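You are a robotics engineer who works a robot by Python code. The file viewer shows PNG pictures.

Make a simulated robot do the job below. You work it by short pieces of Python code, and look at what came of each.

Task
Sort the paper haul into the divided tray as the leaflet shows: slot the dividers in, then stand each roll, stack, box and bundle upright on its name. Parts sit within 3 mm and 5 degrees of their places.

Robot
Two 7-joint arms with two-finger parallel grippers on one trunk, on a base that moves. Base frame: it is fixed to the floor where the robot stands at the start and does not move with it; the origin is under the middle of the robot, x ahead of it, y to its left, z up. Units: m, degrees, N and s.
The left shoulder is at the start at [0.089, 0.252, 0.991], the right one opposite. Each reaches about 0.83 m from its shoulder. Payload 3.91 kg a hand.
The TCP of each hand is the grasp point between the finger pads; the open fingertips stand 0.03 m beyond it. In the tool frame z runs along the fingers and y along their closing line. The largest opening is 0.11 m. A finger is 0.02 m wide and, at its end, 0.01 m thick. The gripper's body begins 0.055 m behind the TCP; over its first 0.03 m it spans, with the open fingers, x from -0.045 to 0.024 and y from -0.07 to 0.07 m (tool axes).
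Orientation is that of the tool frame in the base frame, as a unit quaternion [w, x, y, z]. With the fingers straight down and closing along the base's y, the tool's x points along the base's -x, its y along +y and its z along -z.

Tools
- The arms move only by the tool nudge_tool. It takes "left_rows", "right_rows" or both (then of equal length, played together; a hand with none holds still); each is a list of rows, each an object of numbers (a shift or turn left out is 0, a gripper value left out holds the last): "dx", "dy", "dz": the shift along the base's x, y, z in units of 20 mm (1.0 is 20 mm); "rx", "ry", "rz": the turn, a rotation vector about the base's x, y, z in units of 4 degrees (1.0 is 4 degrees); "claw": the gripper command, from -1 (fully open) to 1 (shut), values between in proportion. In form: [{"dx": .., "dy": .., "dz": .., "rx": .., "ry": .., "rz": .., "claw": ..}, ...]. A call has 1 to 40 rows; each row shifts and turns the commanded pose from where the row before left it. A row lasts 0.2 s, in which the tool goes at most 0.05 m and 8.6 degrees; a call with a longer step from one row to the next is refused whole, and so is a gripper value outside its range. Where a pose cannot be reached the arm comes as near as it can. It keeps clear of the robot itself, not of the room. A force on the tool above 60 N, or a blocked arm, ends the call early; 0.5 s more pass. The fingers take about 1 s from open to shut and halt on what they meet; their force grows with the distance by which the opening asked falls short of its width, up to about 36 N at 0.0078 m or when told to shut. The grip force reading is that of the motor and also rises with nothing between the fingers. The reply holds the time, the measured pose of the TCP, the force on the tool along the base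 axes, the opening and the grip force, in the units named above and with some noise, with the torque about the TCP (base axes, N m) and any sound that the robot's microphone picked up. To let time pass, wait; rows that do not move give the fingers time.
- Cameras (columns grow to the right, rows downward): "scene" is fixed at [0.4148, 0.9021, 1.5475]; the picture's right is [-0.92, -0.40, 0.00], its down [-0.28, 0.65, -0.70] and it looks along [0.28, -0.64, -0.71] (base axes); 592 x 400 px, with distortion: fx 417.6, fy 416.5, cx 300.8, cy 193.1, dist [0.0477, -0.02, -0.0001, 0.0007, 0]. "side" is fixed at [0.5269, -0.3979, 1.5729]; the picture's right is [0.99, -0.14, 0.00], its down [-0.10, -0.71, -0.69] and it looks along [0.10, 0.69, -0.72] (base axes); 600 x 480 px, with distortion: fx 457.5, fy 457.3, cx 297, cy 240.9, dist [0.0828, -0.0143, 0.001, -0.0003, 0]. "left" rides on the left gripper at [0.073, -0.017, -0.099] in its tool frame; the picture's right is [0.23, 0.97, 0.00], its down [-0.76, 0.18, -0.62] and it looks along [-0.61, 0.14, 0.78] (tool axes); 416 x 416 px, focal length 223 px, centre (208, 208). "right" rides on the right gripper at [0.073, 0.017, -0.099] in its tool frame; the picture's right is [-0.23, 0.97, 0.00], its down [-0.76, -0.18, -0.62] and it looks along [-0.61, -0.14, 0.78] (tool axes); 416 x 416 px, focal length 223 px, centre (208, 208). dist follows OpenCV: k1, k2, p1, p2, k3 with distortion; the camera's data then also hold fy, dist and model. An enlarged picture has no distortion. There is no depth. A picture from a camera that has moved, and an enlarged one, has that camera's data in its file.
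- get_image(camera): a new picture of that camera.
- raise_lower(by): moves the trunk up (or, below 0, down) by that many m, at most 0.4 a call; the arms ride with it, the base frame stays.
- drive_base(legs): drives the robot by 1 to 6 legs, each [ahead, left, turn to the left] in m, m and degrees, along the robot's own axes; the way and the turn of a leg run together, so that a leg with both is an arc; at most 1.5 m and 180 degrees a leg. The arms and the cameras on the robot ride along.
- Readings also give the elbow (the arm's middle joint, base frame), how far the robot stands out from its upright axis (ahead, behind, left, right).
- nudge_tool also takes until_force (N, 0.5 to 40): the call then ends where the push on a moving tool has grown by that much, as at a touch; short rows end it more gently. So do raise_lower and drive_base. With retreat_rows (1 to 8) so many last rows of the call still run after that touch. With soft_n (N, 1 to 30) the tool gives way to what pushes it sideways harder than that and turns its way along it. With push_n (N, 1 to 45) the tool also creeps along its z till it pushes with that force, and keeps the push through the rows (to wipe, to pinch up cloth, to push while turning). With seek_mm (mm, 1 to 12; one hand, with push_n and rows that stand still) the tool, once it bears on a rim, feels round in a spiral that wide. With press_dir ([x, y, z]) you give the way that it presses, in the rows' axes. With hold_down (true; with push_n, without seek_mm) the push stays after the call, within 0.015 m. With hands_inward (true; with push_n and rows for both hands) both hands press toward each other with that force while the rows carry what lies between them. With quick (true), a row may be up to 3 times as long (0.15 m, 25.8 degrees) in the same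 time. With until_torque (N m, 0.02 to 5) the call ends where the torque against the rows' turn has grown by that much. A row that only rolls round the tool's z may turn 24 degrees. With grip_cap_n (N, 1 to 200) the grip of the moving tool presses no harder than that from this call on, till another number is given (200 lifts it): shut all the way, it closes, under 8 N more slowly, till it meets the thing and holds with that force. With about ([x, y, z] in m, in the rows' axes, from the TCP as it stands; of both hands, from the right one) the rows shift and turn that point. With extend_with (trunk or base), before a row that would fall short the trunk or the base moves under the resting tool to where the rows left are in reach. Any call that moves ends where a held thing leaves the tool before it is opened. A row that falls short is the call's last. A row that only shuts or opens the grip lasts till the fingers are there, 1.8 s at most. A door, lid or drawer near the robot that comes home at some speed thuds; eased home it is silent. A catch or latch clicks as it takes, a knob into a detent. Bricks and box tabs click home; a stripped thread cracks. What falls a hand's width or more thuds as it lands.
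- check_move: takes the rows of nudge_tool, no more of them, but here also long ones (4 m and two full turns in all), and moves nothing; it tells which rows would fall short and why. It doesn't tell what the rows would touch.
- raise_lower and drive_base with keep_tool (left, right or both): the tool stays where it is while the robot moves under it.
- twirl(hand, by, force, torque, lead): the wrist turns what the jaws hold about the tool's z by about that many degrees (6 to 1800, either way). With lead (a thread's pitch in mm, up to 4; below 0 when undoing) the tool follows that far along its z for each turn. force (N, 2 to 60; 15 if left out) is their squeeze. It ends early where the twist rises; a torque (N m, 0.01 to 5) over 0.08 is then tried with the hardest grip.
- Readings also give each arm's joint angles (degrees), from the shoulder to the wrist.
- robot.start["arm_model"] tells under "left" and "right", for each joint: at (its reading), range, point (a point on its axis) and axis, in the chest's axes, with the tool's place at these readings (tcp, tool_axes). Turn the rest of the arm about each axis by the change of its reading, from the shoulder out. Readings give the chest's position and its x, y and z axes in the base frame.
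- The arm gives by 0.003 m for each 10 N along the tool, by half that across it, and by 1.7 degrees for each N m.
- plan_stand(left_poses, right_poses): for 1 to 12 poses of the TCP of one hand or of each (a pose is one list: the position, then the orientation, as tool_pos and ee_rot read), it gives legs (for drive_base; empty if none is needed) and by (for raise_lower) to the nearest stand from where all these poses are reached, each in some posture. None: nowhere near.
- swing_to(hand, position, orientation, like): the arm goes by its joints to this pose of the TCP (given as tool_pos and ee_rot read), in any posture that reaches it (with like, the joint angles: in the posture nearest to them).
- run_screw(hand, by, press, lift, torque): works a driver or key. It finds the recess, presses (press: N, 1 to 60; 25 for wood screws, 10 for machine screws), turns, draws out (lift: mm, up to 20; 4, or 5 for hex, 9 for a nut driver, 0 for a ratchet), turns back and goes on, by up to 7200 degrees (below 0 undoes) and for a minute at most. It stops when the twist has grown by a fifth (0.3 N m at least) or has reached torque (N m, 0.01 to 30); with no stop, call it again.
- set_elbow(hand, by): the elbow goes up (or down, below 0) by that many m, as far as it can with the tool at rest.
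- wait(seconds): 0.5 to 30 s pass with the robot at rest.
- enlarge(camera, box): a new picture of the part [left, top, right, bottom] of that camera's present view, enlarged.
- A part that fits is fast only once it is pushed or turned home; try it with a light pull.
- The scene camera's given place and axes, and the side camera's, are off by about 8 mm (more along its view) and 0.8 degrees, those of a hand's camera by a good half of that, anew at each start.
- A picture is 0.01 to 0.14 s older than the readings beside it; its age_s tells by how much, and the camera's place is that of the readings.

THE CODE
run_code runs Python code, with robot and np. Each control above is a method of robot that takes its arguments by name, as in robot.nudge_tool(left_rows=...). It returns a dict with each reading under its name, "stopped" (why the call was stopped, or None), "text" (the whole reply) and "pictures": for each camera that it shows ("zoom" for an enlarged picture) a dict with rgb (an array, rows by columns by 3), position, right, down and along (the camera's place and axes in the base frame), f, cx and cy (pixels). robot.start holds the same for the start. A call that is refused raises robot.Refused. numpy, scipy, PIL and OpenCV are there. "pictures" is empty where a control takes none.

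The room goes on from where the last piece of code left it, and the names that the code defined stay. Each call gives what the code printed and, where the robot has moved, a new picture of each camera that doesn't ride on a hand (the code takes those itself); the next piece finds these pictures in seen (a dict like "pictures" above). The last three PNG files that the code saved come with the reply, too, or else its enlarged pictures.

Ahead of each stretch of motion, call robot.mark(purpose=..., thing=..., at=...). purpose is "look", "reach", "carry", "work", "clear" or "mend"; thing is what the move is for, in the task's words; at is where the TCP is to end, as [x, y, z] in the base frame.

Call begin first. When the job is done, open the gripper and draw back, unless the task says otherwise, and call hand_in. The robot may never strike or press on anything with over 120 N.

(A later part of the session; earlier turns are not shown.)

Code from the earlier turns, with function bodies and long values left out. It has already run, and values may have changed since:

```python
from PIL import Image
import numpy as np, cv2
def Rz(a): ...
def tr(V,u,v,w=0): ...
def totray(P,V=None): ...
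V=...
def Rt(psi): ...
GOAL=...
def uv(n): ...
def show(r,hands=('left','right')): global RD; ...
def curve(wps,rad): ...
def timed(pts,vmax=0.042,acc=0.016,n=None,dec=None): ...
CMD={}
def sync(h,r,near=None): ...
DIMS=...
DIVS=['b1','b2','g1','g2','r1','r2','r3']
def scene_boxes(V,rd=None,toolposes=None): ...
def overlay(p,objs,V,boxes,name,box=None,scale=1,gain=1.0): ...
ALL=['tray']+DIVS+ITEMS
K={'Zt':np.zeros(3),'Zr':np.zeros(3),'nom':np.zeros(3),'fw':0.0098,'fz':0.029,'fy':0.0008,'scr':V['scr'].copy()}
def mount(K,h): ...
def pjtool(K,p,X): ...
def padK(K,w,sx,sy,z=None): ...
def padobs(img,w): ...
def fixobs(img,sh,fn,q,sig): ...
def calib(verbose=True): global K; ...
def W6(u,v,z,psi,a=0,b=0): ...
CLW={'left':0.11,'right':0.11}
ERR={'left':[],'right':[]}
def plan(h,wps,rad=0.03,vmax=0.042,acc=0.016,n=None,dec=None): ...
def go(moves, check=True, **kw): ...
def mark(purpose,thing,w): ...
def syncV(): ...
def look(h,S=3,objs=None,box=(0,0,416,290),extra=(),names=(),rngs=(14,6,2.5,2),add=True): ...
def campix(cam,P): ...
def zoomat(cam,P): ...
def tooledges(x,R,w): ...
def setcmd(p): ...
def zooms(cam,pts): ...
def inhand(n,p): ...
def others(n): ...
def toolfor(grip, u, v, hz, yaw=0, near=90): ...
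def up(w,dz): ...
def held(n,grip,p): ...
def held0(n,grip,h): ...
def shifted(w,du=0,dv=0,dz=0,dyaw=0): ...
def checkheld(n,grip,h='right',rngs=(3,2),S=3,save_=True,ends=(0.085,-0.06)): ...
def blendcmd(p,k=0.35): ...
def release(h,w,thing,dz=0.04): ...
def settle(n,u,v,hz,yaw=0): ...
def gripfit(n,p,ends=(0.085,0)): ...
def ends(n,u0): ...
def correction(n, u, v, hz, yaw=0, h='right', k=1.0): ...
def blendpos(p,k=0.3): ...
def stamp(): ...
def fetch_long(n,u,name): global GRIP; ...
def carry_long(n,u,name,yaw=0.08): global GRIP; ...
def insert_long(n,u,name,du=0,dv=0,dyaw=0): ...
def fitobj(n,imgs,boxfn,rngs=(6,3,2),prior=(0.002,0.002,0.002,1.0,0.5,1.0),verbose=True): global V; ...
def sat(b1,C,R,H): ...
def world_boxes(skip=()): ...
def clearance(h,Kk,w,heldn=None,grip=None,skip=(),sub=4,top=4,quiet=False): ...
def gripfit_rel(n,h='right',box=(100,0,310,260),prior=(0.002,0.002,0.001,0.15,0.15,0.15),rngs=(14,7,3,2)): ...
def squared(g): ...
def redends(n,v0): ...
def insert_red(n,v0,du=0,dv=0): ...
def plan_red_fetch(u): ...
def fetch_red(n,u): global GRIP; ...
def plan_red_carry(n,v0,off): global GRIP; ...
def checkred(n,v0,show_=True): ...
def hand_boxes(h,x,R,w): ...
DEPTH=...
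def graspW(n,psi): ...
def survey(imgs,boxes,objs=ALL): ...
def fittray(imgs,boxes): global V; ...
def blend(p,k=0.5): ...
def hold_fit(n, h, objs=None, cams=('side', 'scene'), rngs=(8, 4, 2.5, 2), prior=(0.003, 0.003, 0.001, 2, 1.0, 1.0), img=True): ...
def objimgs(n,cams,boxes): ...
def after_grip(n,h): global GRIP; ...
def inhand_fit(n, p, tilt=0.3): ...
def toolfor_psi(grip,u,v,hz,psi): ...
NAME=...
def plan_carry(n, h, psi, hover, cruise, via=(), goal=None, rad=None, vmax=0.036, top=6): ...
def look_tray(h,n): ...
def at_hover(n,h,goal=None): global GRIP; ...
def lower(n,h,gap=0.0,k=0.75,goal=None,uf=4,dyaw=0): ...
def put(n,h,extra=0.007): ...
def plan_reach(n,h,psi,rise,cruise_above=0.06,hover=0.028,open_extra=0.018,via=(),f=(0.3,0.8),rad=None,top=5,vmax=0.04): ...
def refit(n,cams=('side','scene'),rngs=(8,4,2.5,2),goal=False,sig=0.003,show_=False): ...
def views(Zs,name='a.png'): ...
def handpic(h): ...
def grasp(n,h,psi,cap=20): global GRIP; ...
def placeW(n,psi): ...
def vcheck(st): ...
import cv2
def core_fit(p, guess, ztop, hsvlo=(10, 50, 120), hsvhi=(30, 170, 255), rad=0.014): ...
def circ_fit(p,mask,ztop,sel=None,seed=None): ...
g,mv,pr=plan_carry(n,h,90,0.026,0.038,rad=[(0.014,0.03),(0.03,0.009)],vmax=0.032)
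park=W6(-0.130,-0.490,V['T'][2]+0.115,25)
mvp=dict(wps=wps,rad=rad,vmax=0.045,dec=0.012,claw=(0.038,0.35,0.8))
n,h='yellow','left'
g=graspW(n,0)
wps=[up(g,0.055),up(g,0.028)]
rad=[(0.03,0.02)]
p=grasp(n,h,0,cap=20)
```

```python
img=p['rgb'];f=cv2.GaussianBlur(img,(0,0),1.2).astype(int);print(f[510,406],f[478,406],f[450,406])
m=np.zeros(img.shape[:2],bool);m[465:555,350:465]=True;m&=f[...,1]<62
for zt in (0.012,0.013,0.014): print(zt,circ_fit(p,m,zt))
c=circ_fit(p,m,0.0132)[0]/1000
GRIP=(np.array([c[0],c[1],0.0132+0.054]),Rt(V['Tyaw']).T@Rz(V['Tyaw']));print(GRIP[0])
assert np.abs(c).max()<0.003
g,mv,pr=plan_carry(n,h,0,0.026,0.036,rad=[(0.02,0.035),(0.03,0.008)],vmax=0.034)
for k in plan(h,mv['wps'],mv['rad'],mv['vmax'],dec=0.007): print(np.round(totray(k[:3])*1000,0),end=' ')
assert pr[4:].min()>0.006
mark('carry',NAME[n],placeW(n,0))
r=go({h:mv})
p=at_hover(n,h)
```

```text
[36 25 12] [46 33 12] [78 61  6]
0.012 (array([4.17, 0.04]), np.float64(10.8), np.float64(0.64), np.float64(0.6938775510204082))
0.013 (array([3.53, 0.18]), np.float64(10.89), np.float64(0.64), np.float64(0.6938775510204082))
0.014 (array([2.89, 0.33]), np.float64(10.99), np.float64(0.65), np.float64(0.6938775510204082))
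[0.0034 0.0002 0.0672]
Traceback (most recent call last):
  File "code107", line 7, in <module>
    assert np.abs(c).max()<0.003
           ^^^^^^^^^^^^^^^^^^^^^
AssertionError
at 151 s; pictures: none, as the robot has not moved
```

```python
f=cv2.GaussianBlur(img.astype(np.float32),(0,0),1.5)
m=np.zeros(img.shape[:2],bool);m[460:560,345:470]=True;m&=(f[...,2]/(f[...,1]+1e-3))>0.22
for zt in (0.012,0.013,0.014): print(zt,circ_fit(p,m,zt))
m=np.zeros(img.shape[:2],bool);m[460:560,345:470]=True;m&=f[...,1]<31
for zt in (0.012,0.013,0.014): print(zt,circ_fit(p,m,zt))
```

```text
0.012 (array([ 0.57, -0.54]), np.float64(9.53), np.float64(0.1), np.float64(0.9061224489795918))
0.013 (array([-0.1, -0.4]), np.float64(9.62), np.float64(0.1), np.float64(0.8979591836734694))
0.014 (array([-0.77, -0.26]), np.float64(9.7), np.float64(0.1), np.float64(0.8979591836734694))
0.012 (array([ 1.66, -0.37]), np.float64(7.21), np.float64(0.1), np.float64(0.8041237113402062))
0.013 (array([ 1.  , -0.23]), np.float64(7.28), np.float64(0.1), np.float64(0.8041237113402062))
0.014 (array([ 0.34, -0.09]), np.float64(7.34), np.float64(0.1), np.float64(0.8041237113402062))
at 151 s; pictures: none, as the robot has not moved
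```

```python
GRIP=(np.array([0.0000,-0.0003,0.0672]),Rt(V['Tyaw']).T@Rz(V['Tyaw']))
g,mv,pr=plan_carry(n,h,0,0.026,0.036,rad=[(0.02,0.035),(0.03,0.008)],vmax=0.034)
for k in plan(h,mv['wps'],mv['rad'],mv['vmax'],dec=0.007): print(np.round(totray(k[:3])*1000,0),end=' ')
assert pr[4:].min()>0.006
mark('carry',NAME[n],placeW(n,0))
r=go({h:mv})
p=at_hover(n,h)
```

```text
12 rows; nearest: [(('tip', 'tray'), np.float64(8.6), 'row', np.float64(0.0)), (('yellow', 'milk'), np.float64(10.3), 'row', np.float64(12.0)), (('yellow', 'b2'), np.float64(13.9), 'row', np.float64(12.0)), (('yellow', 'b1'), np.float64(14.0), 'row', np.float64(12.0)), (('yellow', 'tray'), np.float64(17.0), 'row', np.float64(2.5)), (('yellow', 'r3'), np.float64(20.3), 'row', np.float64(10.5))]
  min per row [9, 12, 17, 27, 36, 36, 24, 24, 24, 16, 10, 10]
[123. 176.  33.] [123. 176.  42.] [123. 176.  64.] [120. 174.  94.] [ 99. 152. 102.] [ 77. 130. 102.] [ 55. 107. 102.] [ 33.  85. 102.] [ 13.  65. 102.] [ -2.  49. 102.] [-13.  38. 101.] [-19.  32.  96.] [-20.  32.  92.] 13 rows
t 153.8 stopped None
left uvh [-20.6  30.8  93.1] ypr [-0.16  0.    0.  ] F [0.0, -0.5, -0.2] T [0.0, -0.01, 0.02] w 0.0465 g 17.6 q [109  22 -83 110 -95  96 -93] el [-0.07  0.33  0.25]
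["left joints allow a turn about the tool's z of: [70.0, -270.0]"]
   read-cmd [-0.8 -1.   0.6] [-0.13 -0.03 -0.02]
h52 n 360 med 0.29 p90 1.06 shift [0.34 0.47 1.09] [-0.1   0.12  0.05] sd [0.05 0.06 0.04]
tool by camera: uvh [-19.33  30.4   92.99] ypr [-0.2  -0.06  0.11]
by grip [ 0.04 -1.21 25.79] [-0.2  -0.06  0.11]
   left 43 med 0.26 p90 1.37;   side 33 med 0.49 p90 0.9;
yellow uvh [-19.    30.38  25.03] ypr [-0.2   0.13 -0.03] sd [0.06 0.08 0.08 0.01 0.1  0.07]
off goal [ 0.5  -0.87 25.03] grip [-0.47  0.04 67.96]
at 154 s; pictures: scene, side, a.png
```

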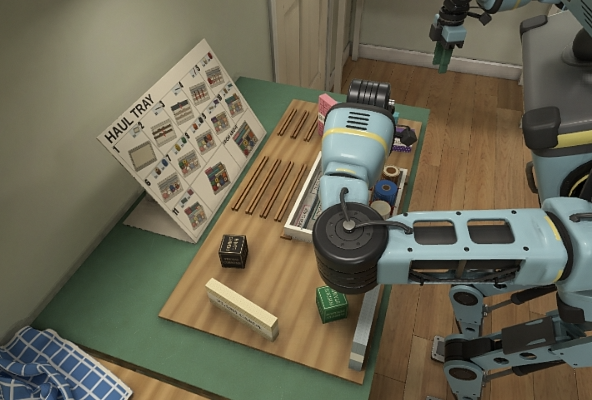

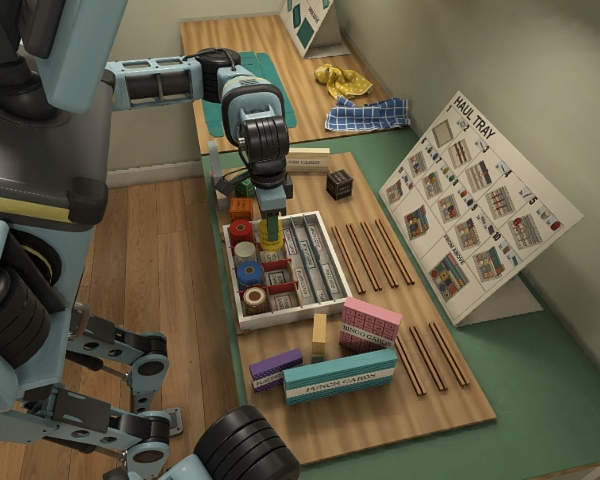

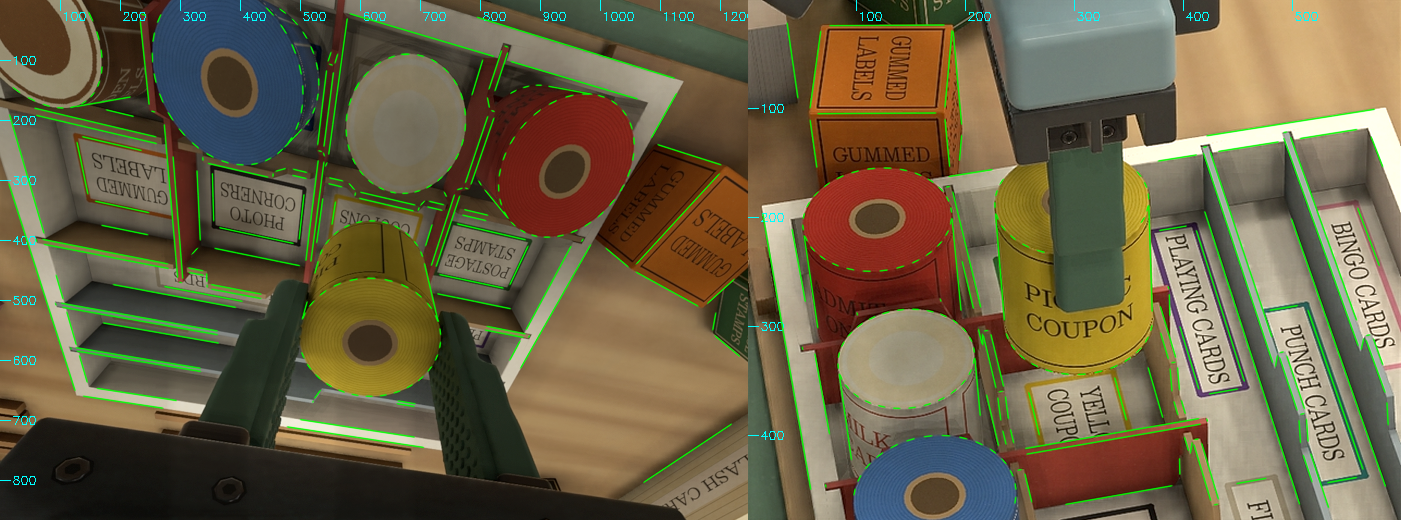

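```python
def lower2(n,h,du,dv,gap=-0.0007,uf=4,dyaw=0,vmax=0.005):
    e=totray(V[n][:3])[2]-(-0.028+gap)
    a=shifted(CMD[h],du/1000,dv/1000,-0.004,dyaw);g=up(a,-e+0.004);mark('carry',NAME[n],g)
    r=go({h:dict(wps=[a,g],rad=0.001,vmax=vmax,acc=0.003,dec=0.0025)},until_force=uf)
    if r['stopped']: sync(h,r)
    return r
r=lower2(n,h,-0.7,0.5)
p=at_hover(n,h)
```

```text
13 rows
t 156.6 stopped None
left uvh [-20.4  32.5  39.2] ypr [-0.16 -0.11  0.  ] F [0.9, -0.1, 2.7] T [-0.05, -0.04, 0.01] w 0.0465 g 17.5 q [ 105   22  -87  109 -101   92  -94] el [-0.07  0.33  0.22]
["left joints allow a turn about the tool's z of: [80.0, -270.0]"]
   read-cmd [-0.1  0.3  0.5] [-0.13 -0.14 -0.02]
h53 n 220 med 0.35 p90 0.94 shift [0.61 0.06 0.41] [-0.04  0.17  0.16] sd [0.04 0.04 0.03]
tool by camera: uvh [-19.56  31.41  40.14] ypr [-0.16 -0.09  0.15]
by grip [  0.23   0.1  -27.82] [-0.16  0.1   0.01]
   left 33 med 0.37 p90 1.42;   side 20 med 0.33 p90 0.91;
yellow uvh [-19.    31.58 -28.02] ypr [-0.16  0.35 -0.22] sd [0.12 0.13 0.09 0.01 0.15 0.13]
off goal [  0.5    0.33 -28.02] grip [-0.74  0.28 68.16]
at 157 s; pictures: scene, side, a.png
```

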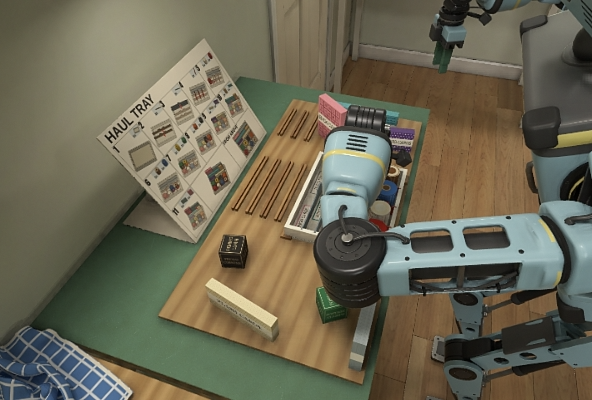

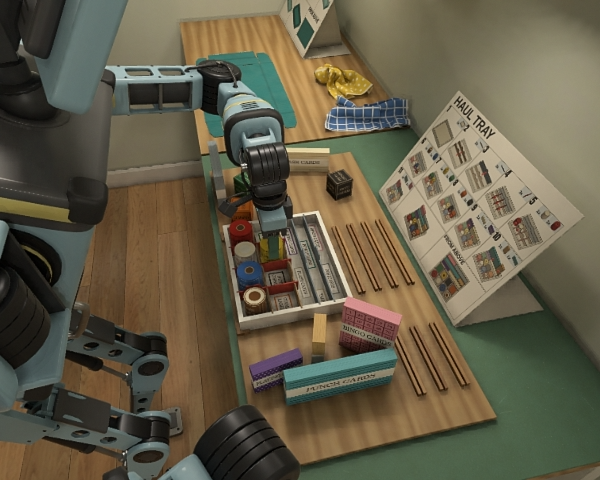

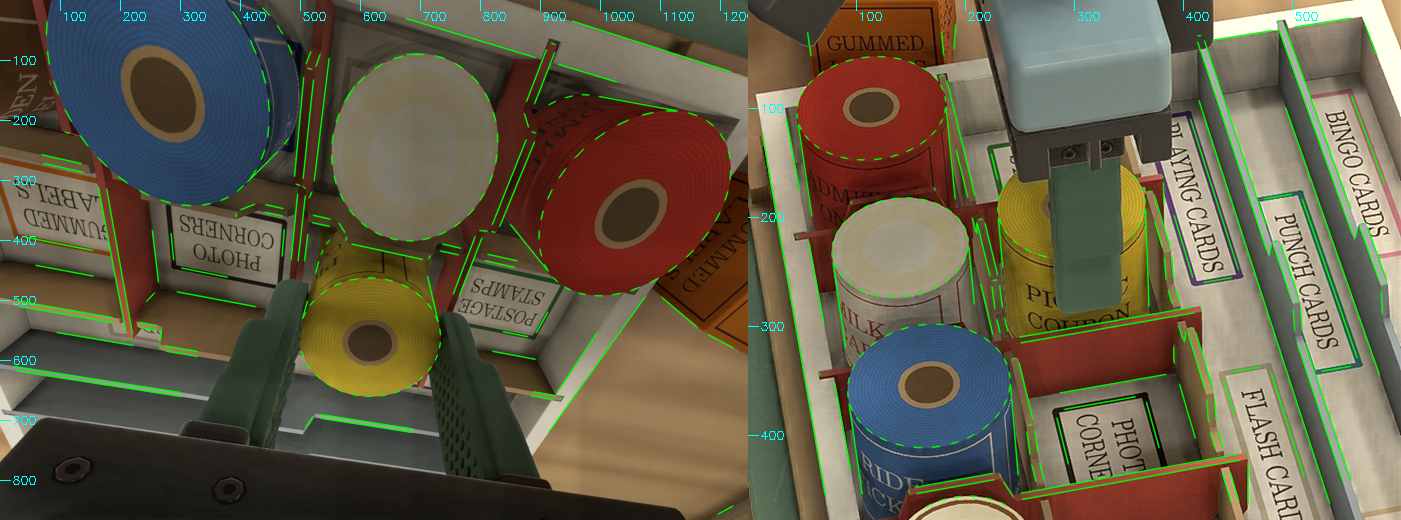

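```python
put(n,h,extra=0.008)
prev=n;n='green'
Zg=refit(n,rngs=(3,2,1.5))
print(np.round(V[n][3]-V['Tyaw'],1),np.round(np.array(uv(n))*1000,1))
psi=V[n][3]-V['Tyaw']+90
g,mv=plan_reach(n,h,psi,rise=0.052,cruise_above=0.06,hover=0.030,open_extra=0.018,f=(0.3,0.8),rad=[(0.025,0.04),(0.04,0.022)],vmax=0.04)
for k in plan(h,mv['wps'],mv['rad'],mv['vmax'],dec=0.008): print(np.round(totray(k[:3])*1000,0),round(k[3]-V['Tyaw']),end=' ')
views(Zg)
```

```text
t 157.2 stopped None
left uvh [-21.   32.6  38.2] ypr [-0.16 -0.11  0.  ] F [0.2, 0.5, -0.2] T [0.0, -0.02, 0.03] w 0.0556 g 0.0 q [ 104   22  -87  109 -101   92  -94] el [-0.07  0.34  0.23]
["left joints allow a turn about the tool's z of: [80.0, -270.0]"]
green not in view
-56.9 [-34.4 274. ]
12 rows; nearest: [(('tip', 'yellow'), np.float64(3.5), 'row', np.float64(1.5)), (('tip', 'r2'), np.float64(9.5), 'row', np.float64(0.0)), (('tip', 'r3'), np.float64(9.5), 'row', np.float64(0.0)), (('tip', 'green'), np.float64(11.9), 'row', np.float64(12.0)), (('finger', 'yellow'), np.float64(13.5), 'row', np.float64(0.0))]
  min per row [4, 3, 14, 34, 35, 35, 34, 29, 25, 22, 16, 12]
  descent: 3 rows; nearest: [(('tip', 'green'), np.float64(9.0), 'row', np.float64(0.5)), (('finger', 'green'), np.float64(11.9), 'row', np.float64(3.0)), (('body', 'post'), np.float64(13.9), 'row', np.float64(3.0)), (('holder', 'post'), np.float64(19.2), 'row', np.float64(1.2))]
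  min per row [9, 9, 9]
[-20.  32.  39.] 0 [-20.  32.  47.] 0 [-20.  32.  69.] 0 [-22.  56.  89.] 3 [-24.  93.  90.] 8 [-26. 130.  90.] 13 [-28. 167.  90.] 18 [-30. 203.  90.] 23 [-32. 235.  90.] 28 [-34. 259.  86.] 31 [-34. 273.  75.] 33 [-35. 274.  64.] 33 [-35. 274.  59.] 33 Traceback (most recent call last):
  File "code111", line 9, in <module>
    views(Zg)
    ~~~~~^^^^
  File "code79", line 13, in views
    Image.fromarray(np.hstack(ims)[:,:2000]).save(name)
                    ~~~~~~~~~^^^^^
ValueError: need at least one array to concatenate
at 157 s; pictures: scene, side, 1140_zoom.png, 1141_zoom.png
```

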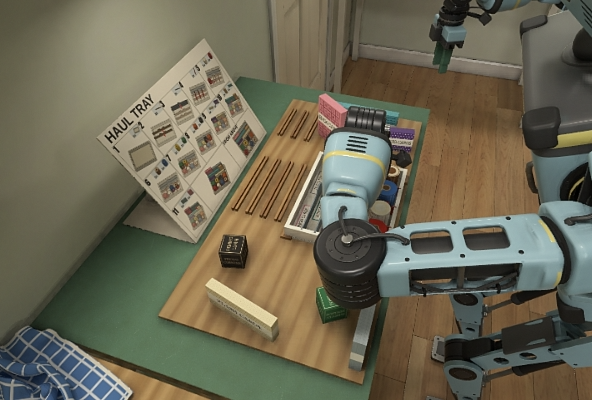

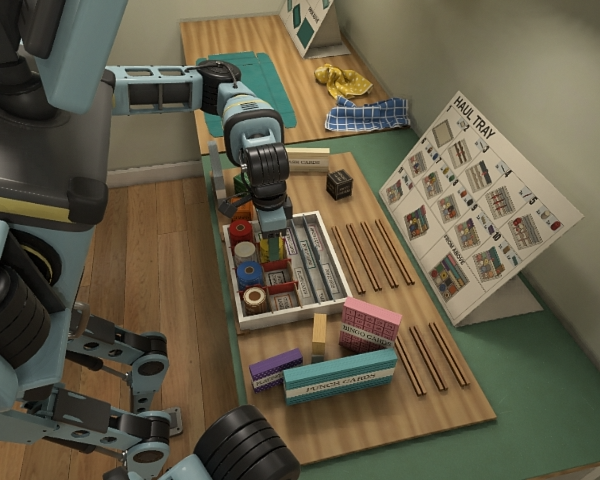

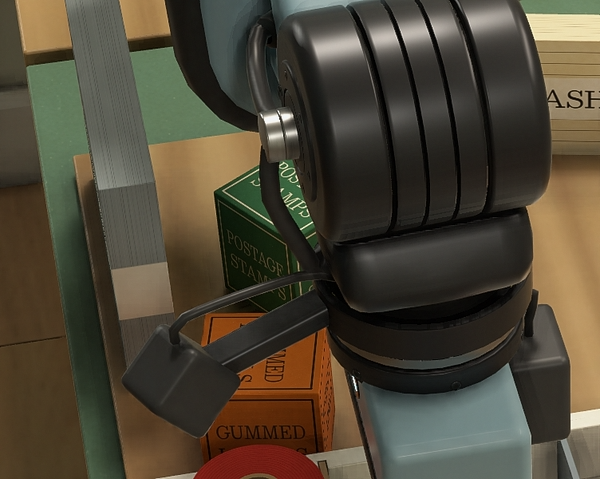

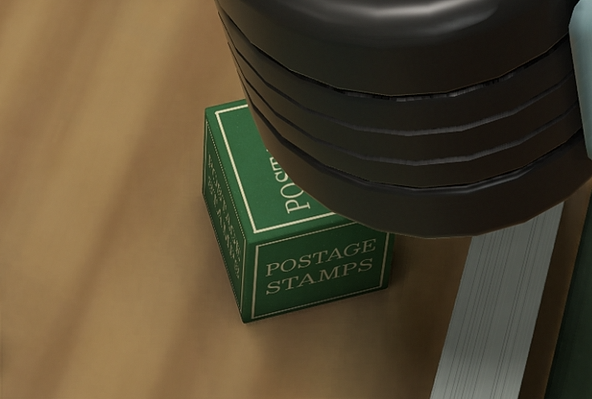

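```python
mark('reach',NAME[n],g)
r=go({h:mv})
views(refit(prev,cams=('side',),goal=True)[:1]+[zoomat('side',V[n][:3]+[0,0,0.03]),handpic(h)])
```

```text
12 rows
t 160.3 stopped None
left uvh [-34.8 274.2  57.5] ypr [32.95 -0.22  0.07] F [0.4, -0.3, 0.3] T [0.04, -0.01, 0.0] w 0.0659 g 0.1 q [101  64 -80 124 -98  90 -88] el [-0.22  0.52  0.25]
["left joints allow a turn about the tool's z of: [80.0, -260.0]"]
   read-cmd [-0.3  0.1 -1.8] [-0.14 -0.25  0.07]
yellow: ['side'] edges 34/34 med 0.22 p80 0.47 moved [ 0.3  0.2 -0. ] OFF GOAL [0.3 0.2] yaw -0.2
at 160 s; pictures: scene, side, a.png
```

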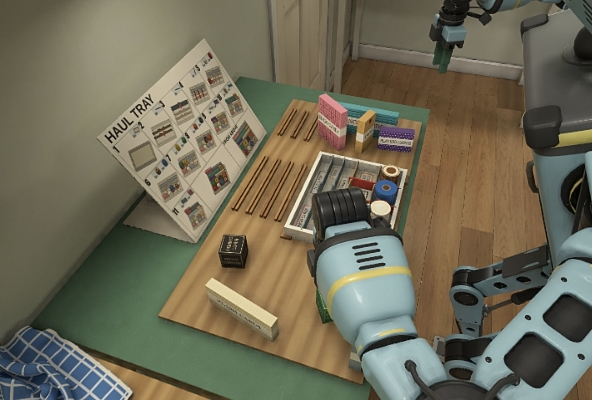

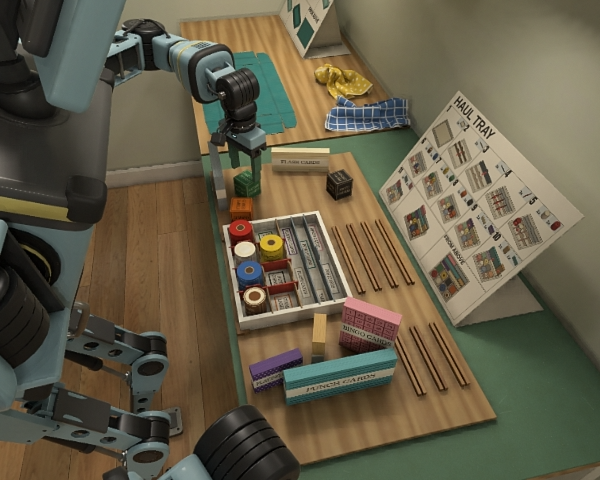

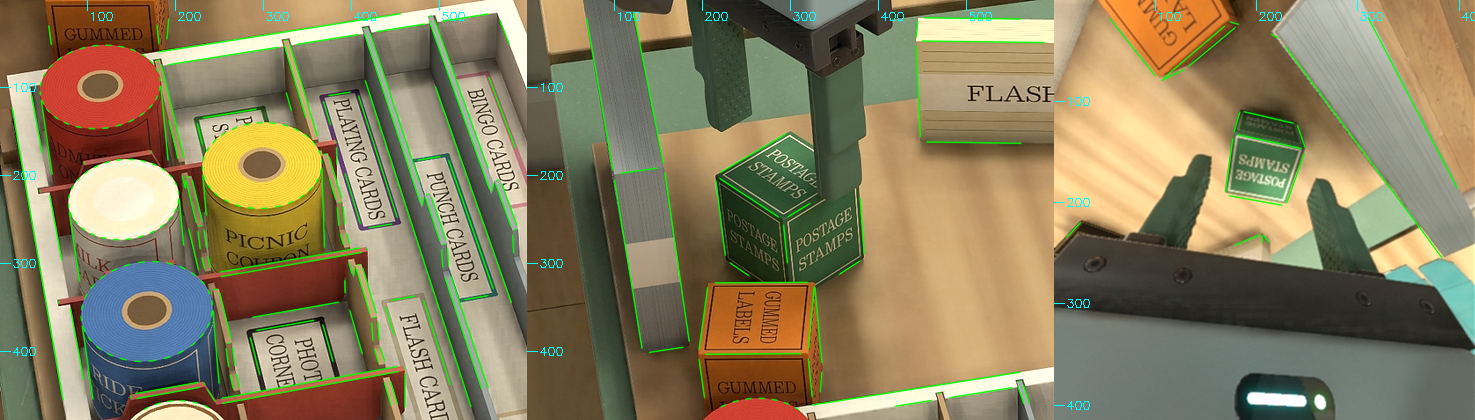

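```python
p=grasp(n,h,psi,cap=20)
```

```text
6 rows
t 162.9 stopped None
left uvh [-34.1 273.8  28.9] ypr [32.95 -0.22  0.07] F [-0.8, -0.1, -0.9] T [0.02, -0.02, 0.02] w 0.0463 g 20.3 q [ 100   64  -84  123 -101   86  -88] el [-0.22  0.52  0.24]
["left joints allow a turn about the tool's z of: [80.0, -260.0]"]
   read-cmd [ 0.4 -0.3 -0.4] [-0.14 -0.25  0.07]
   left 18 med 0.52 p90 0.91;
green uvh [-32.21 274.63 -38.35] ypr [-56.96   1.     0.21] sd [0.12 0.18 0.24 0.31 0.14 0.19]
grip [-1.74  0.29 67.38] [89.91 -1.09  0.25]
at 163 s; pictures: scene, side, a.png
```

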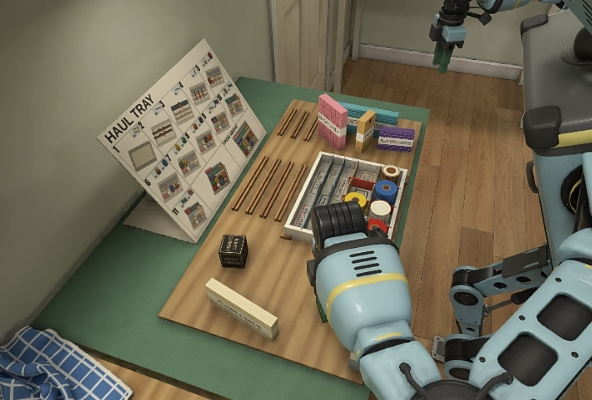

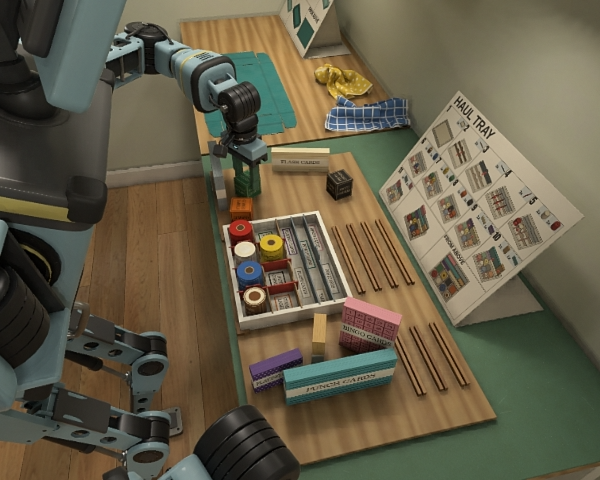

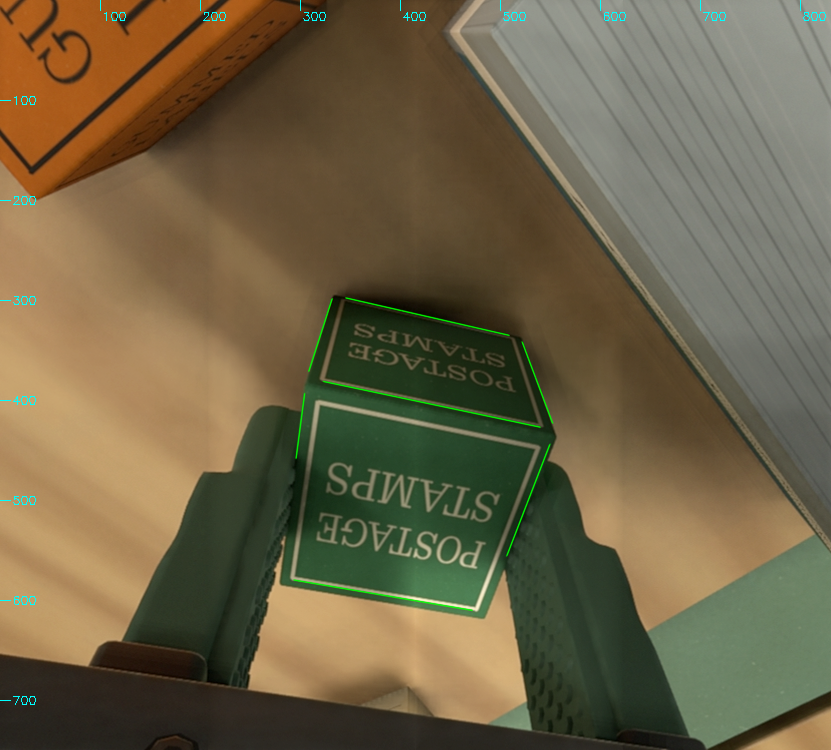

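```python
def sq_fit(p,ztop,bright=True,guess=(0,0),half=0.0232,dbg=None):
    # rectify the lid into the tool's plane z=ztop and find the printed border's four lines
    Rm,om=mount(K,p['cam']);s=0.0001;N=301;a=np.arange(-N,N+1)*s
    X,Y=np.meshgrid(a+guess[0],a+guess[1],indexing='ij');c=(np.stack([X,Y,np.full(X.shape,ztop)],-1)-om)@Rm.T
    mx=(c[...,0]/c[...,2]*p['f']+p['cx']).astype(np.float32);my=(c[...,1]/c[...,2]*p['f']+p['cy']).astype(np.float32)
    I=cv2.remap(np.ascontiguousarray(p['rgb']),mx,my,cv2.INTER_CUBIC);g=cv2.GaussianBlur(I.astype(np.float32).mean(2),(0,0),3)*(1 if bright else -1)
    rid=g-0.5*(np.roll(g,10,0)+np.roll(g,-10,0)),g-0.5*(np.roll(g,10,1)+np.roll(g,-10,1));out=[]
    for ax in(0,1):
        R_=rid[ax] if ax==0 else rid[1].T
        for sg in(-1,1):
            ts=np.arange(-150,151,10);lo,hi=sorted((N+sg*180,N+sg*int(half/s+8)));pos=[]
            for t in ts:
                col=R_[lo:hi,N+t-4:N+t+5].mean(1);pos.append(lo+np.argmax(col)-N)
            pos=np.array(pos,float);w=np.abs(pos-np.median(pos))<12;k=np.polyfit(ts[w],pos[w],1);out.append((k[1]*s,k[0],w.mean()))
    o=np.array(out);cx=guess[0]+o[:2,0].mean();cy=guess[1]+o[2:,0].mean();yaw=np.degrees((o[2:,1].mean()-o[:2,1].mean())/2)
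    if dbg: Image.fromarray(np.clip(I.astype(float)*2,0,255).astype(np.uint8)).save(dbg)
    return dict(c=np.round(np.array([cx,cy])*1000,2),size=np.round(np.array([o[1,0]-o[0,0],o[3,0]-o[2,0]])*1000,2),yaw=round(yaw,2),ok=np.round(o[:,2],2))
for zt in(0.011,0.012,0.013): print(zt,sq_fit(p,zt,dbg='a.png' if zt==0.012 else None))
```

```text
0.011 {'c': array([ 0.55, -0.4 ]), 'size': array([41.7, 41.2]), 'yaw': np.float64(0.0), 'ok': array([1., 1., 1., 1.])}
0.012 {'c': array([-0.14, -0.28]), 'size': array([42.07, 41.56]), 'yaw': np.float64(0.02), 'ok': array([1., 1., 1., 1.])}
0.013 {'c': array([-0.8 , -0.13]), 'size': array([42.4 , 41.93]), 'yaw': np.float64(-0.06), 'ok': array([1., 1., 1., 1.])}
at 163 s; pictures: a.png
```

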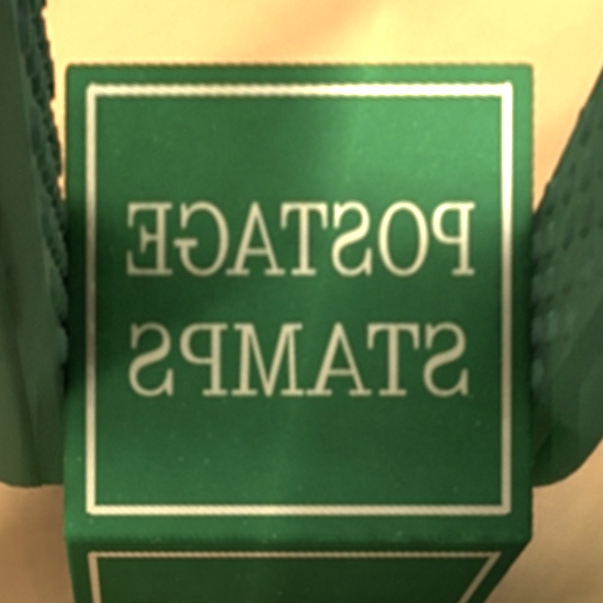

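```python
def boxgrip(p,n,bright,ztop):
    s=sq_fit(p,ztop,bright);print(s);c=s['c']/1000
    return (np.array([c[0],c[1],ztop+DIMS[n][2]]),Rz(s['yaw'])@Rt(0).T)
def at_hover_box(n,h,bright,ztop):
    global GRIP
    held0(n,GRIP,h);p=look_tray(h,n);GRIP=boxgrip(p,n,bright,ztop);held(n,GRIP,p);u,v=GOAL[n]
    print('off goal',np.round((totray(V[n][:3])-[u,v,0])*1000,2),np.round(V[n][3:]-[V['Tyaw'],0,0],2))
    B=p['bx'](V);z=zoomat('side',V[n][:3]+[0,0,0.026])
    ims=[overlay(p,ALL,V,B,None,scale=0.6)[:520],overlay(z,ALL,V,B,None,scale=520/z['rgb'].shape[0]+0.003,gain=1.3)[:520]]
    Image.fromarray(np.hstack(ims)).save('a.png');return p
GRIP=boxgrip(p,n,True,0.0123)
CMD[h]=CMD[h]+0.3*ERR[h][-1]
g,mv,pr=plan_carry(n,h,0,0.028,0.038,rad=[(0.016,0.035),(0.03,0.008)],vmax=0.034)
for k in plan(h,mv['wps'],mv['rad'],mv['vmax'],dec=0.007): print(np.round(totray(k[:3])*1000,0),round(k[3]-V['Tyaw']),end=' ')
assert pr[3:].min()>0.005
mark('carry',NAME[n],placeW(n,0))
r=go({h:mv})
p=at_hover_box(n,h,True,0.0123)
```

```text
{'c': array([-0.35, -0.24]), 'size': array([42.1 , 41.68]), 'yaw': np.float64(-0.02), 'ok': array([1., 1., 1., 1.])}
11 rows; nearest: [(('green', 'red'), np.float64(7.2), 'row', np.float64(10.5)), (('body', 'post'), np.float64(13.8), 'row', np.float64(0.0)), (('green', 'yellow'), np.float64(15.3), 'row', np.float64(11.0)), (('green', 'r3'), np.float64(16.0), 'row', np.float64(11.0)), (('green', 'orange'), np.float64(18.9), 'row', np.float64(3.8)), (('green', 'b1'), np.float64(23.3), 'row', np.float64(11.0))]
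  min per row [14, 23, 25, 19, 20, 20, 15, 15, 13, 9, 7]
[-34. 274.  29.] 33 [-34. 274.  38.] 33 [-34. 274.  62.] 33 [-34. 271.  93.] 33 [-32. 240. 102.] 27 [-29. 208. 102.] 21 [-26. 175. 102.] 15 [-24. 145. 102.] 9 [-22. 122. 102.] 5 [-21. 105. 100.] 2 [-20.  95.  96.] 0 [-20.  95.  92.] 0 12 rows
t 165.5 stopped None
left uvh [-19.9  93.9  90.8] ypr [ 0.07 -0.11  0.  ] F [-0.4, -0.1, -0.5] T [-0.01, -0.07, 0.02] w 0.0463 g 20.2 q [109  33 -83 116 -95  95 -98] el [-0.09  0.39  0.26]
["left joints allow a turn about the tool's z of: [70.0, -270.0]"]
   read-cmd [ 0.2 -0.8 -0.8] [ 0.1  -0.14 -0.02]
h55 n 282 med 0.31 p90 0.78 shift [-0.41  1.06  0.89] [-0.09  0.04  0.02] sd [0.06 0.08 0.05]
tool by camera: uvh [-19.76  94.77  91.29] ypr [ 0.11 -0.05  0.11]
{'c': array([-0.35, -0.25]), 'size': array([42.1, 41.7]), 'yaw': np.float64(-0.0), 'ok': array([1., 1., 1., 1.])}
off goal [-0.04  0.06 26.99] [ 0.11 -0.05  0.11]
at 165 s; pictures: scene, side, a.png
```

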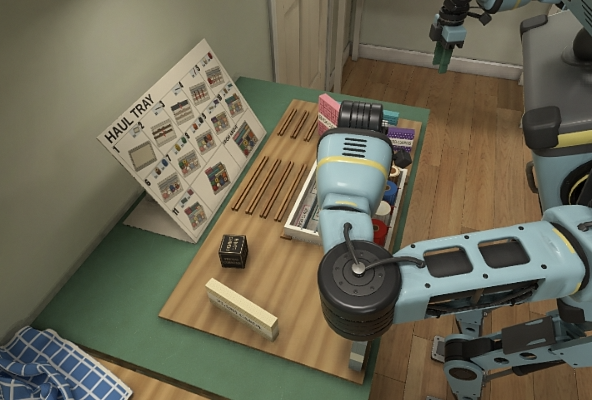

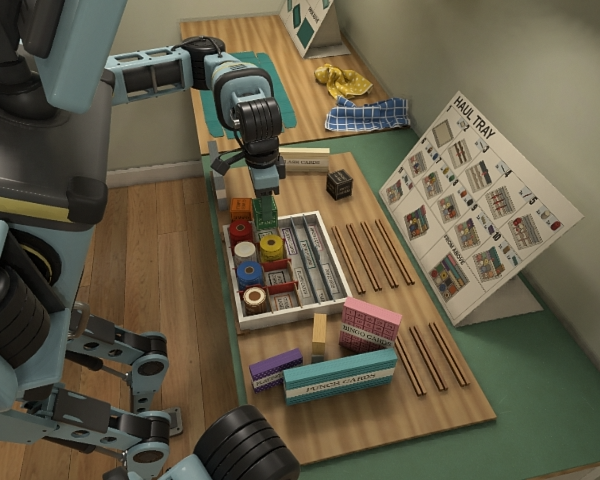

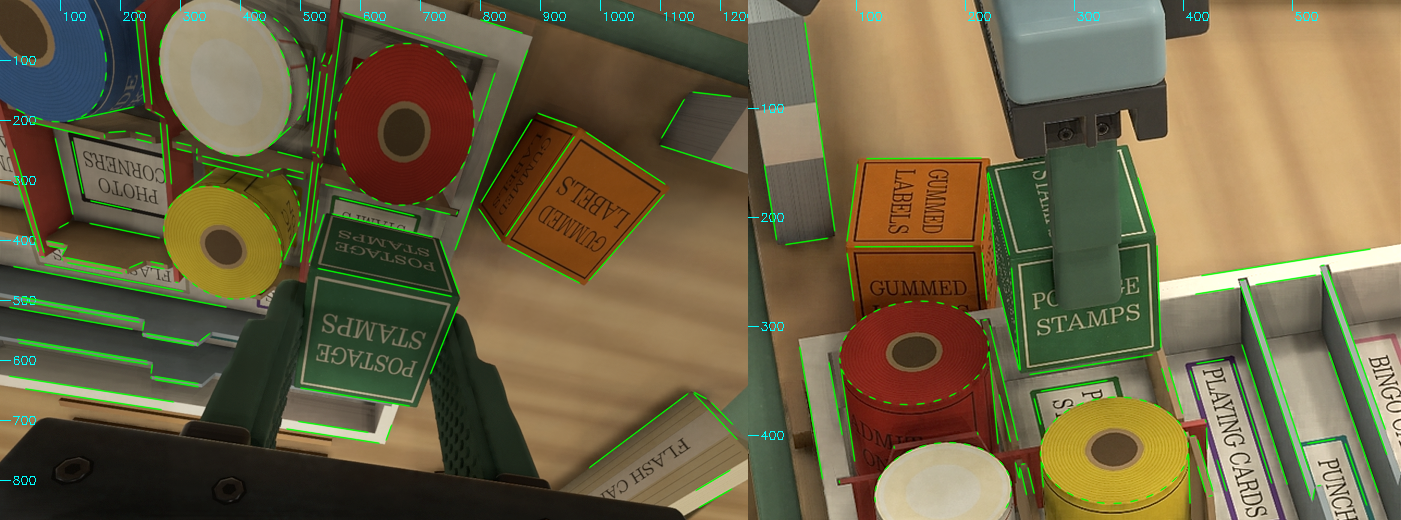

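```python
r=lower2(n,h,-0.4,0.0)
p=at_hover_box(n,h,True,0.0123)
```

```text
13 rows
t 168.4 stopped None
left uvh [-19.4  93.5  36.3] ypr [ 0.07 -0.11  0.  ] F [-0.5, -0.2, -0.1] T [-0.01, -0.03, 0.01] w 0.0463 g 20.5 q [ 104   33  -87  115 -101   91  -98] el [-0.09  0.39  0.23]
["left joints allow a turn about the tool's z of: [70.0, -280.0]"]
   read-cmd [ 1.1 -1.2  0.4] [ 0.1  -0.14 -0.02]
h56 n 144 med 0.36 p90 1.12 shift [1.14 0.53 0.65] [-0.18  0.05  0.05] sd [0.05 0.07 0.04]
tool by camera: uvh [-19.91  93.9   36.95] ypr [ 0.18 -0.12  0.18]
{'c': array([-0.35, -0.25]), 'size': array([42.1, 41.7]), 'yaw': np.float64(0.0), 'ok': array([1.  , 1.  , 1.  , 0.97])}
off goal [ -0.26  -0.89 -27.35] [ 0.18 -0.12  0.18]
at 168 s; pictures: scene, side, a.png
```

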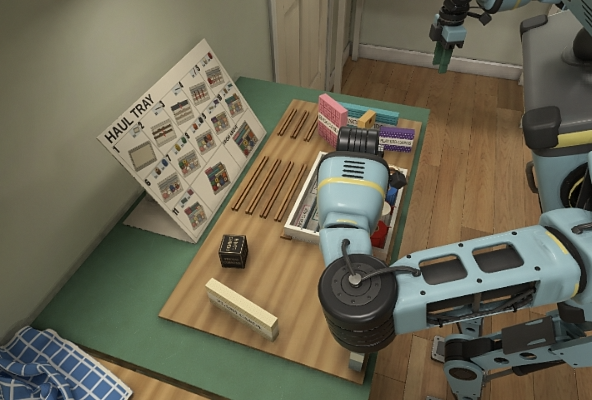

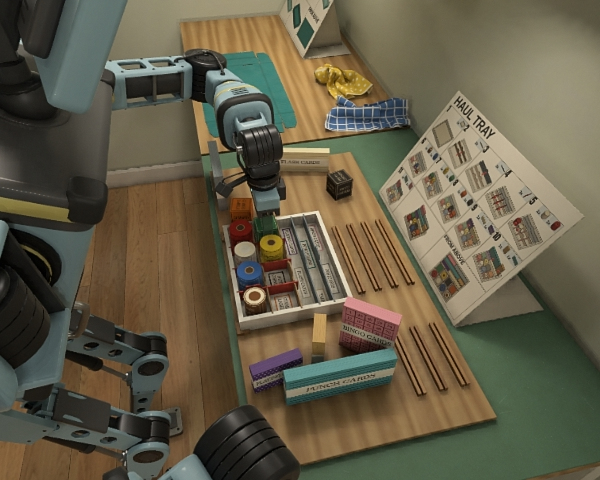

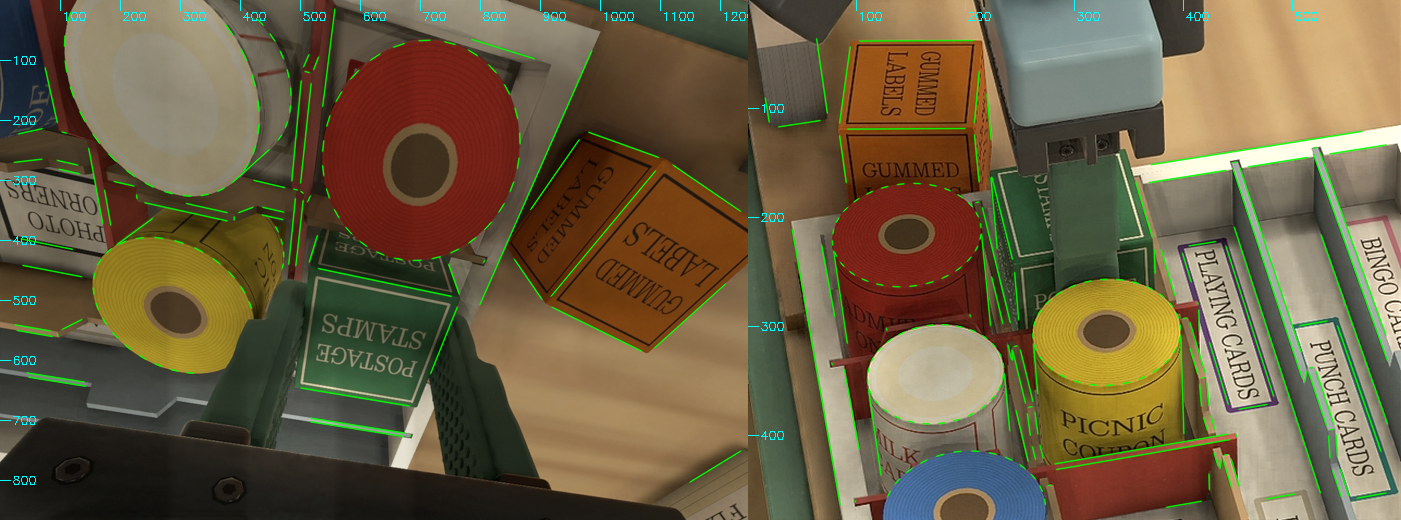

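```python
put(n,h,extra=0.0035);V[n][:3]=tr(V,-0.0198,0.0935,-0.028)
CMD[h]=CMD[h]+np.array([0.0003,-0.0006,0,0,0,0])
prev=n;n='orange';DEPTH[n]=0.013
psi=V[n][3]-V['Tyaw'];print(psi,uv(n))
g,mv=plan_reach(n,h,psi,rise=0.046,cruise_above=0.05,hover=0.026,open_extra=0.014,f=(0.4,0.85),rad=[(0.016,0.03),(0.03,0.018)],vmax=0.03)
for k in plan(h,mv['wps'],mv['rad'],mv['vmax'],dec=0.008): print(np.round(totray(k[:3])*1000,0),round(k[3]-V['Tyaw']),end=' ')
```

```text
t 169.0 stopped None
left uvh [-19.4  93.5  36.1] ypr [ 0.07 -0.11  0.  ] F [-0.5, -0.1, 0.5] T [0.02, -0.01, -0.02] w 0.0513 g 0.0 q [ 104   33  -87  115 -101   91  -98] el [-0.09  0.39  0.23]
["left joints allow a turn about the tool's z of: [70.0, -280.0]"]
-12.684545856469253 [-0.0628  0.1761]
8 rows; nearest: [(('tip', 'green'), np.float64(1.2), 'row', np.float64(1.2)), (('tip', 'yellow'), np.float64(2.5), 'row', np.float64(0.0)), (('tip', 'r3'), np.float64(6.6), 'row', np.float64(0.0)), (('tip', 'tray'), np.float64(6.6), 'row', np.float64(0.0)), (('finger', 'yellow'), np.float64(10.6), 'row', np.float64(0.0))]
  min per row [1, 1, 11, 26, 29, 21, 15, 12]
  descent: 3 rows; nearest: [(('tip', 'tray'), np.float64(3.9), 'row', np.float64(3.0)), (('tip', 'orange'), np.float64(7.0), 'row', np.float64(0.8)), (('finger', 'red'), np.float64(10.8), 'row', np.float64(3.0)), (('tip', 'b1'), np.float64(13.5), 'row', np.float64(3.0))]
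  min per row [7, 7, 4]
[-20.  94.  36.] 0 [-20.  94.  44.] 0 [-20.  94.  66.] 0 [-30. 112.  82.] -3 [-43. 137.  83.] -7 [-54. 160.  82.] -10 [-62. 174.  74.] -12 [-63. 176.  64.] -13 [-63. 176.  59.] -13
at 169 s; pictures: scene, side
```

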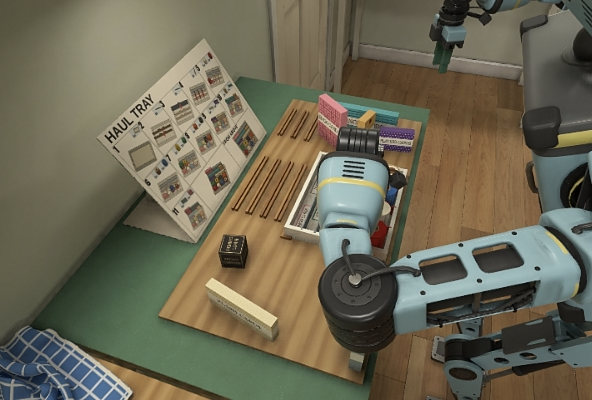

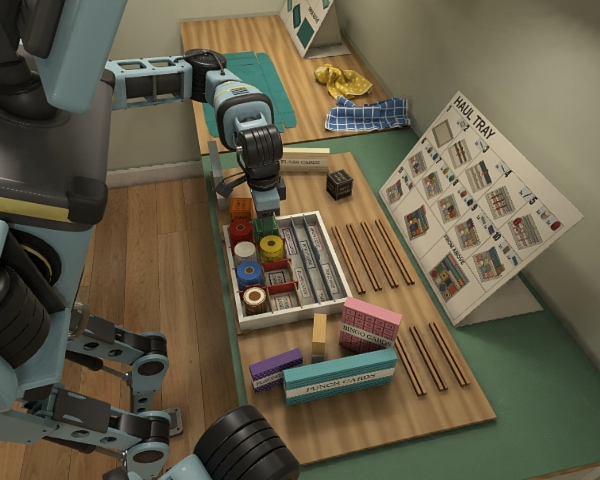

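```python
g,mv=plan_reach(n,h,psi,rise=0.050,cruise_above=0.052,hover=0.026,open_extra=0.014,f=(0.45,0.88),rad=[(0.014,0.03),(0.03,0.018)],vmax=0.026)
mv['acc']=0.010
for k in plan(h,mv['wps'],mv['rad'],mv['vmax'],acc=0.010,dec=0.008): print(np.round(totray(k[:3])*1000,0),round(k[3]-V['Tyaw']),end=' ')
mark('reach',NAME[n],g)
r=go({h:mv})
views([zoomat('side',V[prev][:3]+[0,0,0.03]),zoomat('side',V[n][:3]+[0,0,0.03]),handpic(h)])
```

```text
9 rows; nearest: [(('tip', 'green'), np.float64(1.2), 'row', np.float64(1.5)), (('tip', 'yellow'), np.float64(2.5), 'row', np.float64(0.0)), (('tip', 'r3'), np.float64(6.6), 'row', np.float64(0.0)), (('tip', 'tray'), np.float64(6.6), 'row', np.float64(0.0)), (('finger', 'yellow'), np.float64(10.6), 'row', np.float64(0.0))]
  min per row [1, 1, 8, 28, 30, 30, 20, 16, 12]
  descent: 3 rows; nearest: [(('tip', 'tray'), np.float64(3.9), 'row', np.float64(3.0)), (('tip', 'orange'), np.float64(7.0), 'row', np.float64(0.8)), (('finger', 'red'), np.float64(10.8), 'row', np.float64(3.0)), (('tip', 'b1'), np.float64(13.5), 'row', np.float64(3.0))]
  min per row [7, 7, 4]
[-20.  94.  36.] 0 [-20.  94.  41.] 0 [-20.  94.  56.] 0 [-21.  96.  79.] 0 [-32. 117.  86.] -4 [-43. 139.  86.] -7 [-55. 161.  84.] -10 [-62. 175.  75.] -12 [-63. 176.  64.] -13 [-63. 176.  59.] -13 9 rows
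t 171.1 stopped None
left uvh [-62.7 177.1  60.4] ypr [-12.54   0.12  -0.11] F [1.1, -0.3, -0.3] T [0.02, 0.0, -0.05] w 0.0625 g 0.1 q [ 104   50  -84  129  -99   93 -114] el [-0.15  0.47  0.24]
["left joints allow a turn about the tool's z of: [60.0, -290.0]"]
   read-cmd [0.1 0.8 1.2] [ 0.18  0.1  -0.14]
at 171 s; pictures: scene, side, a.png
```

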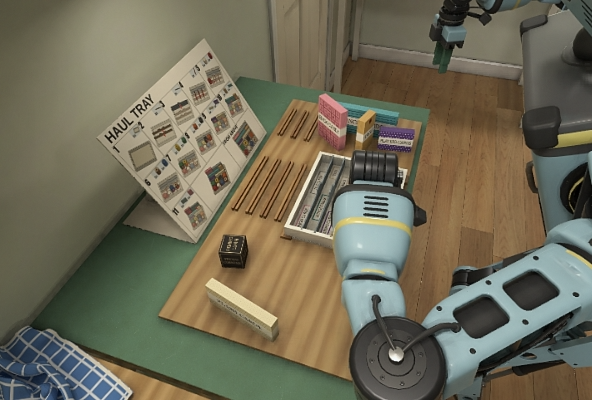

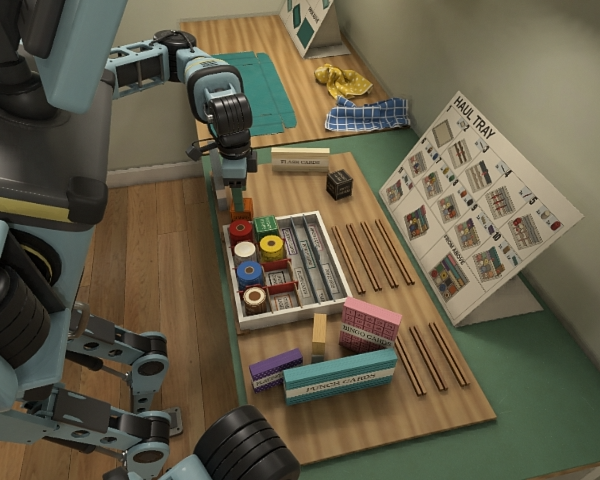

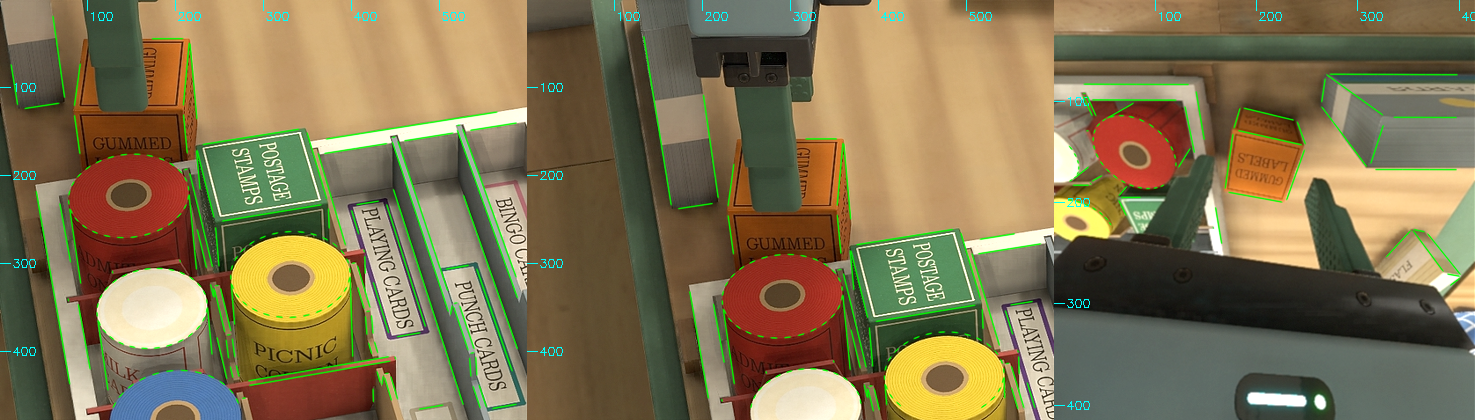

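```python
Z=refit('yellow',goal=True,rngs=(12,6,3,2))
for m_ in('red','milk','blue'): refit(m_,goal=True)
B=scene_boxes(V,RD);overlay(Z[0],ALL,V,B,'a.png',scale=2,gain=1.2)
```

```text
yellow: ['side'] edges 32/33 med 0.24 p80 0.39 moved [ 0.  -2.5  0. ] OFF GOAL [ 0.1 -2.2] yaw -0.2
red: ['side'] edges 35/36 med 0.27 p80 0.43 moved [-0.  -0.1 -0. ] OFF GOAL [ 0.6 -0. ] yaw -4.8
milk: ['side'] edges 32/33 med 0.20 p80 0.29 moved [ 0. -0. -0.] OFF GOAL [ 0.6 -0.2] yaw 15.0
blue: ['side'] edges 36/36 med 0.17 p80 0.27 moved [ 0. -0.  0.] OFF GOAL [ 0.3 -0.5] yaw 0.1
at 171 s; pictures: a.png
```

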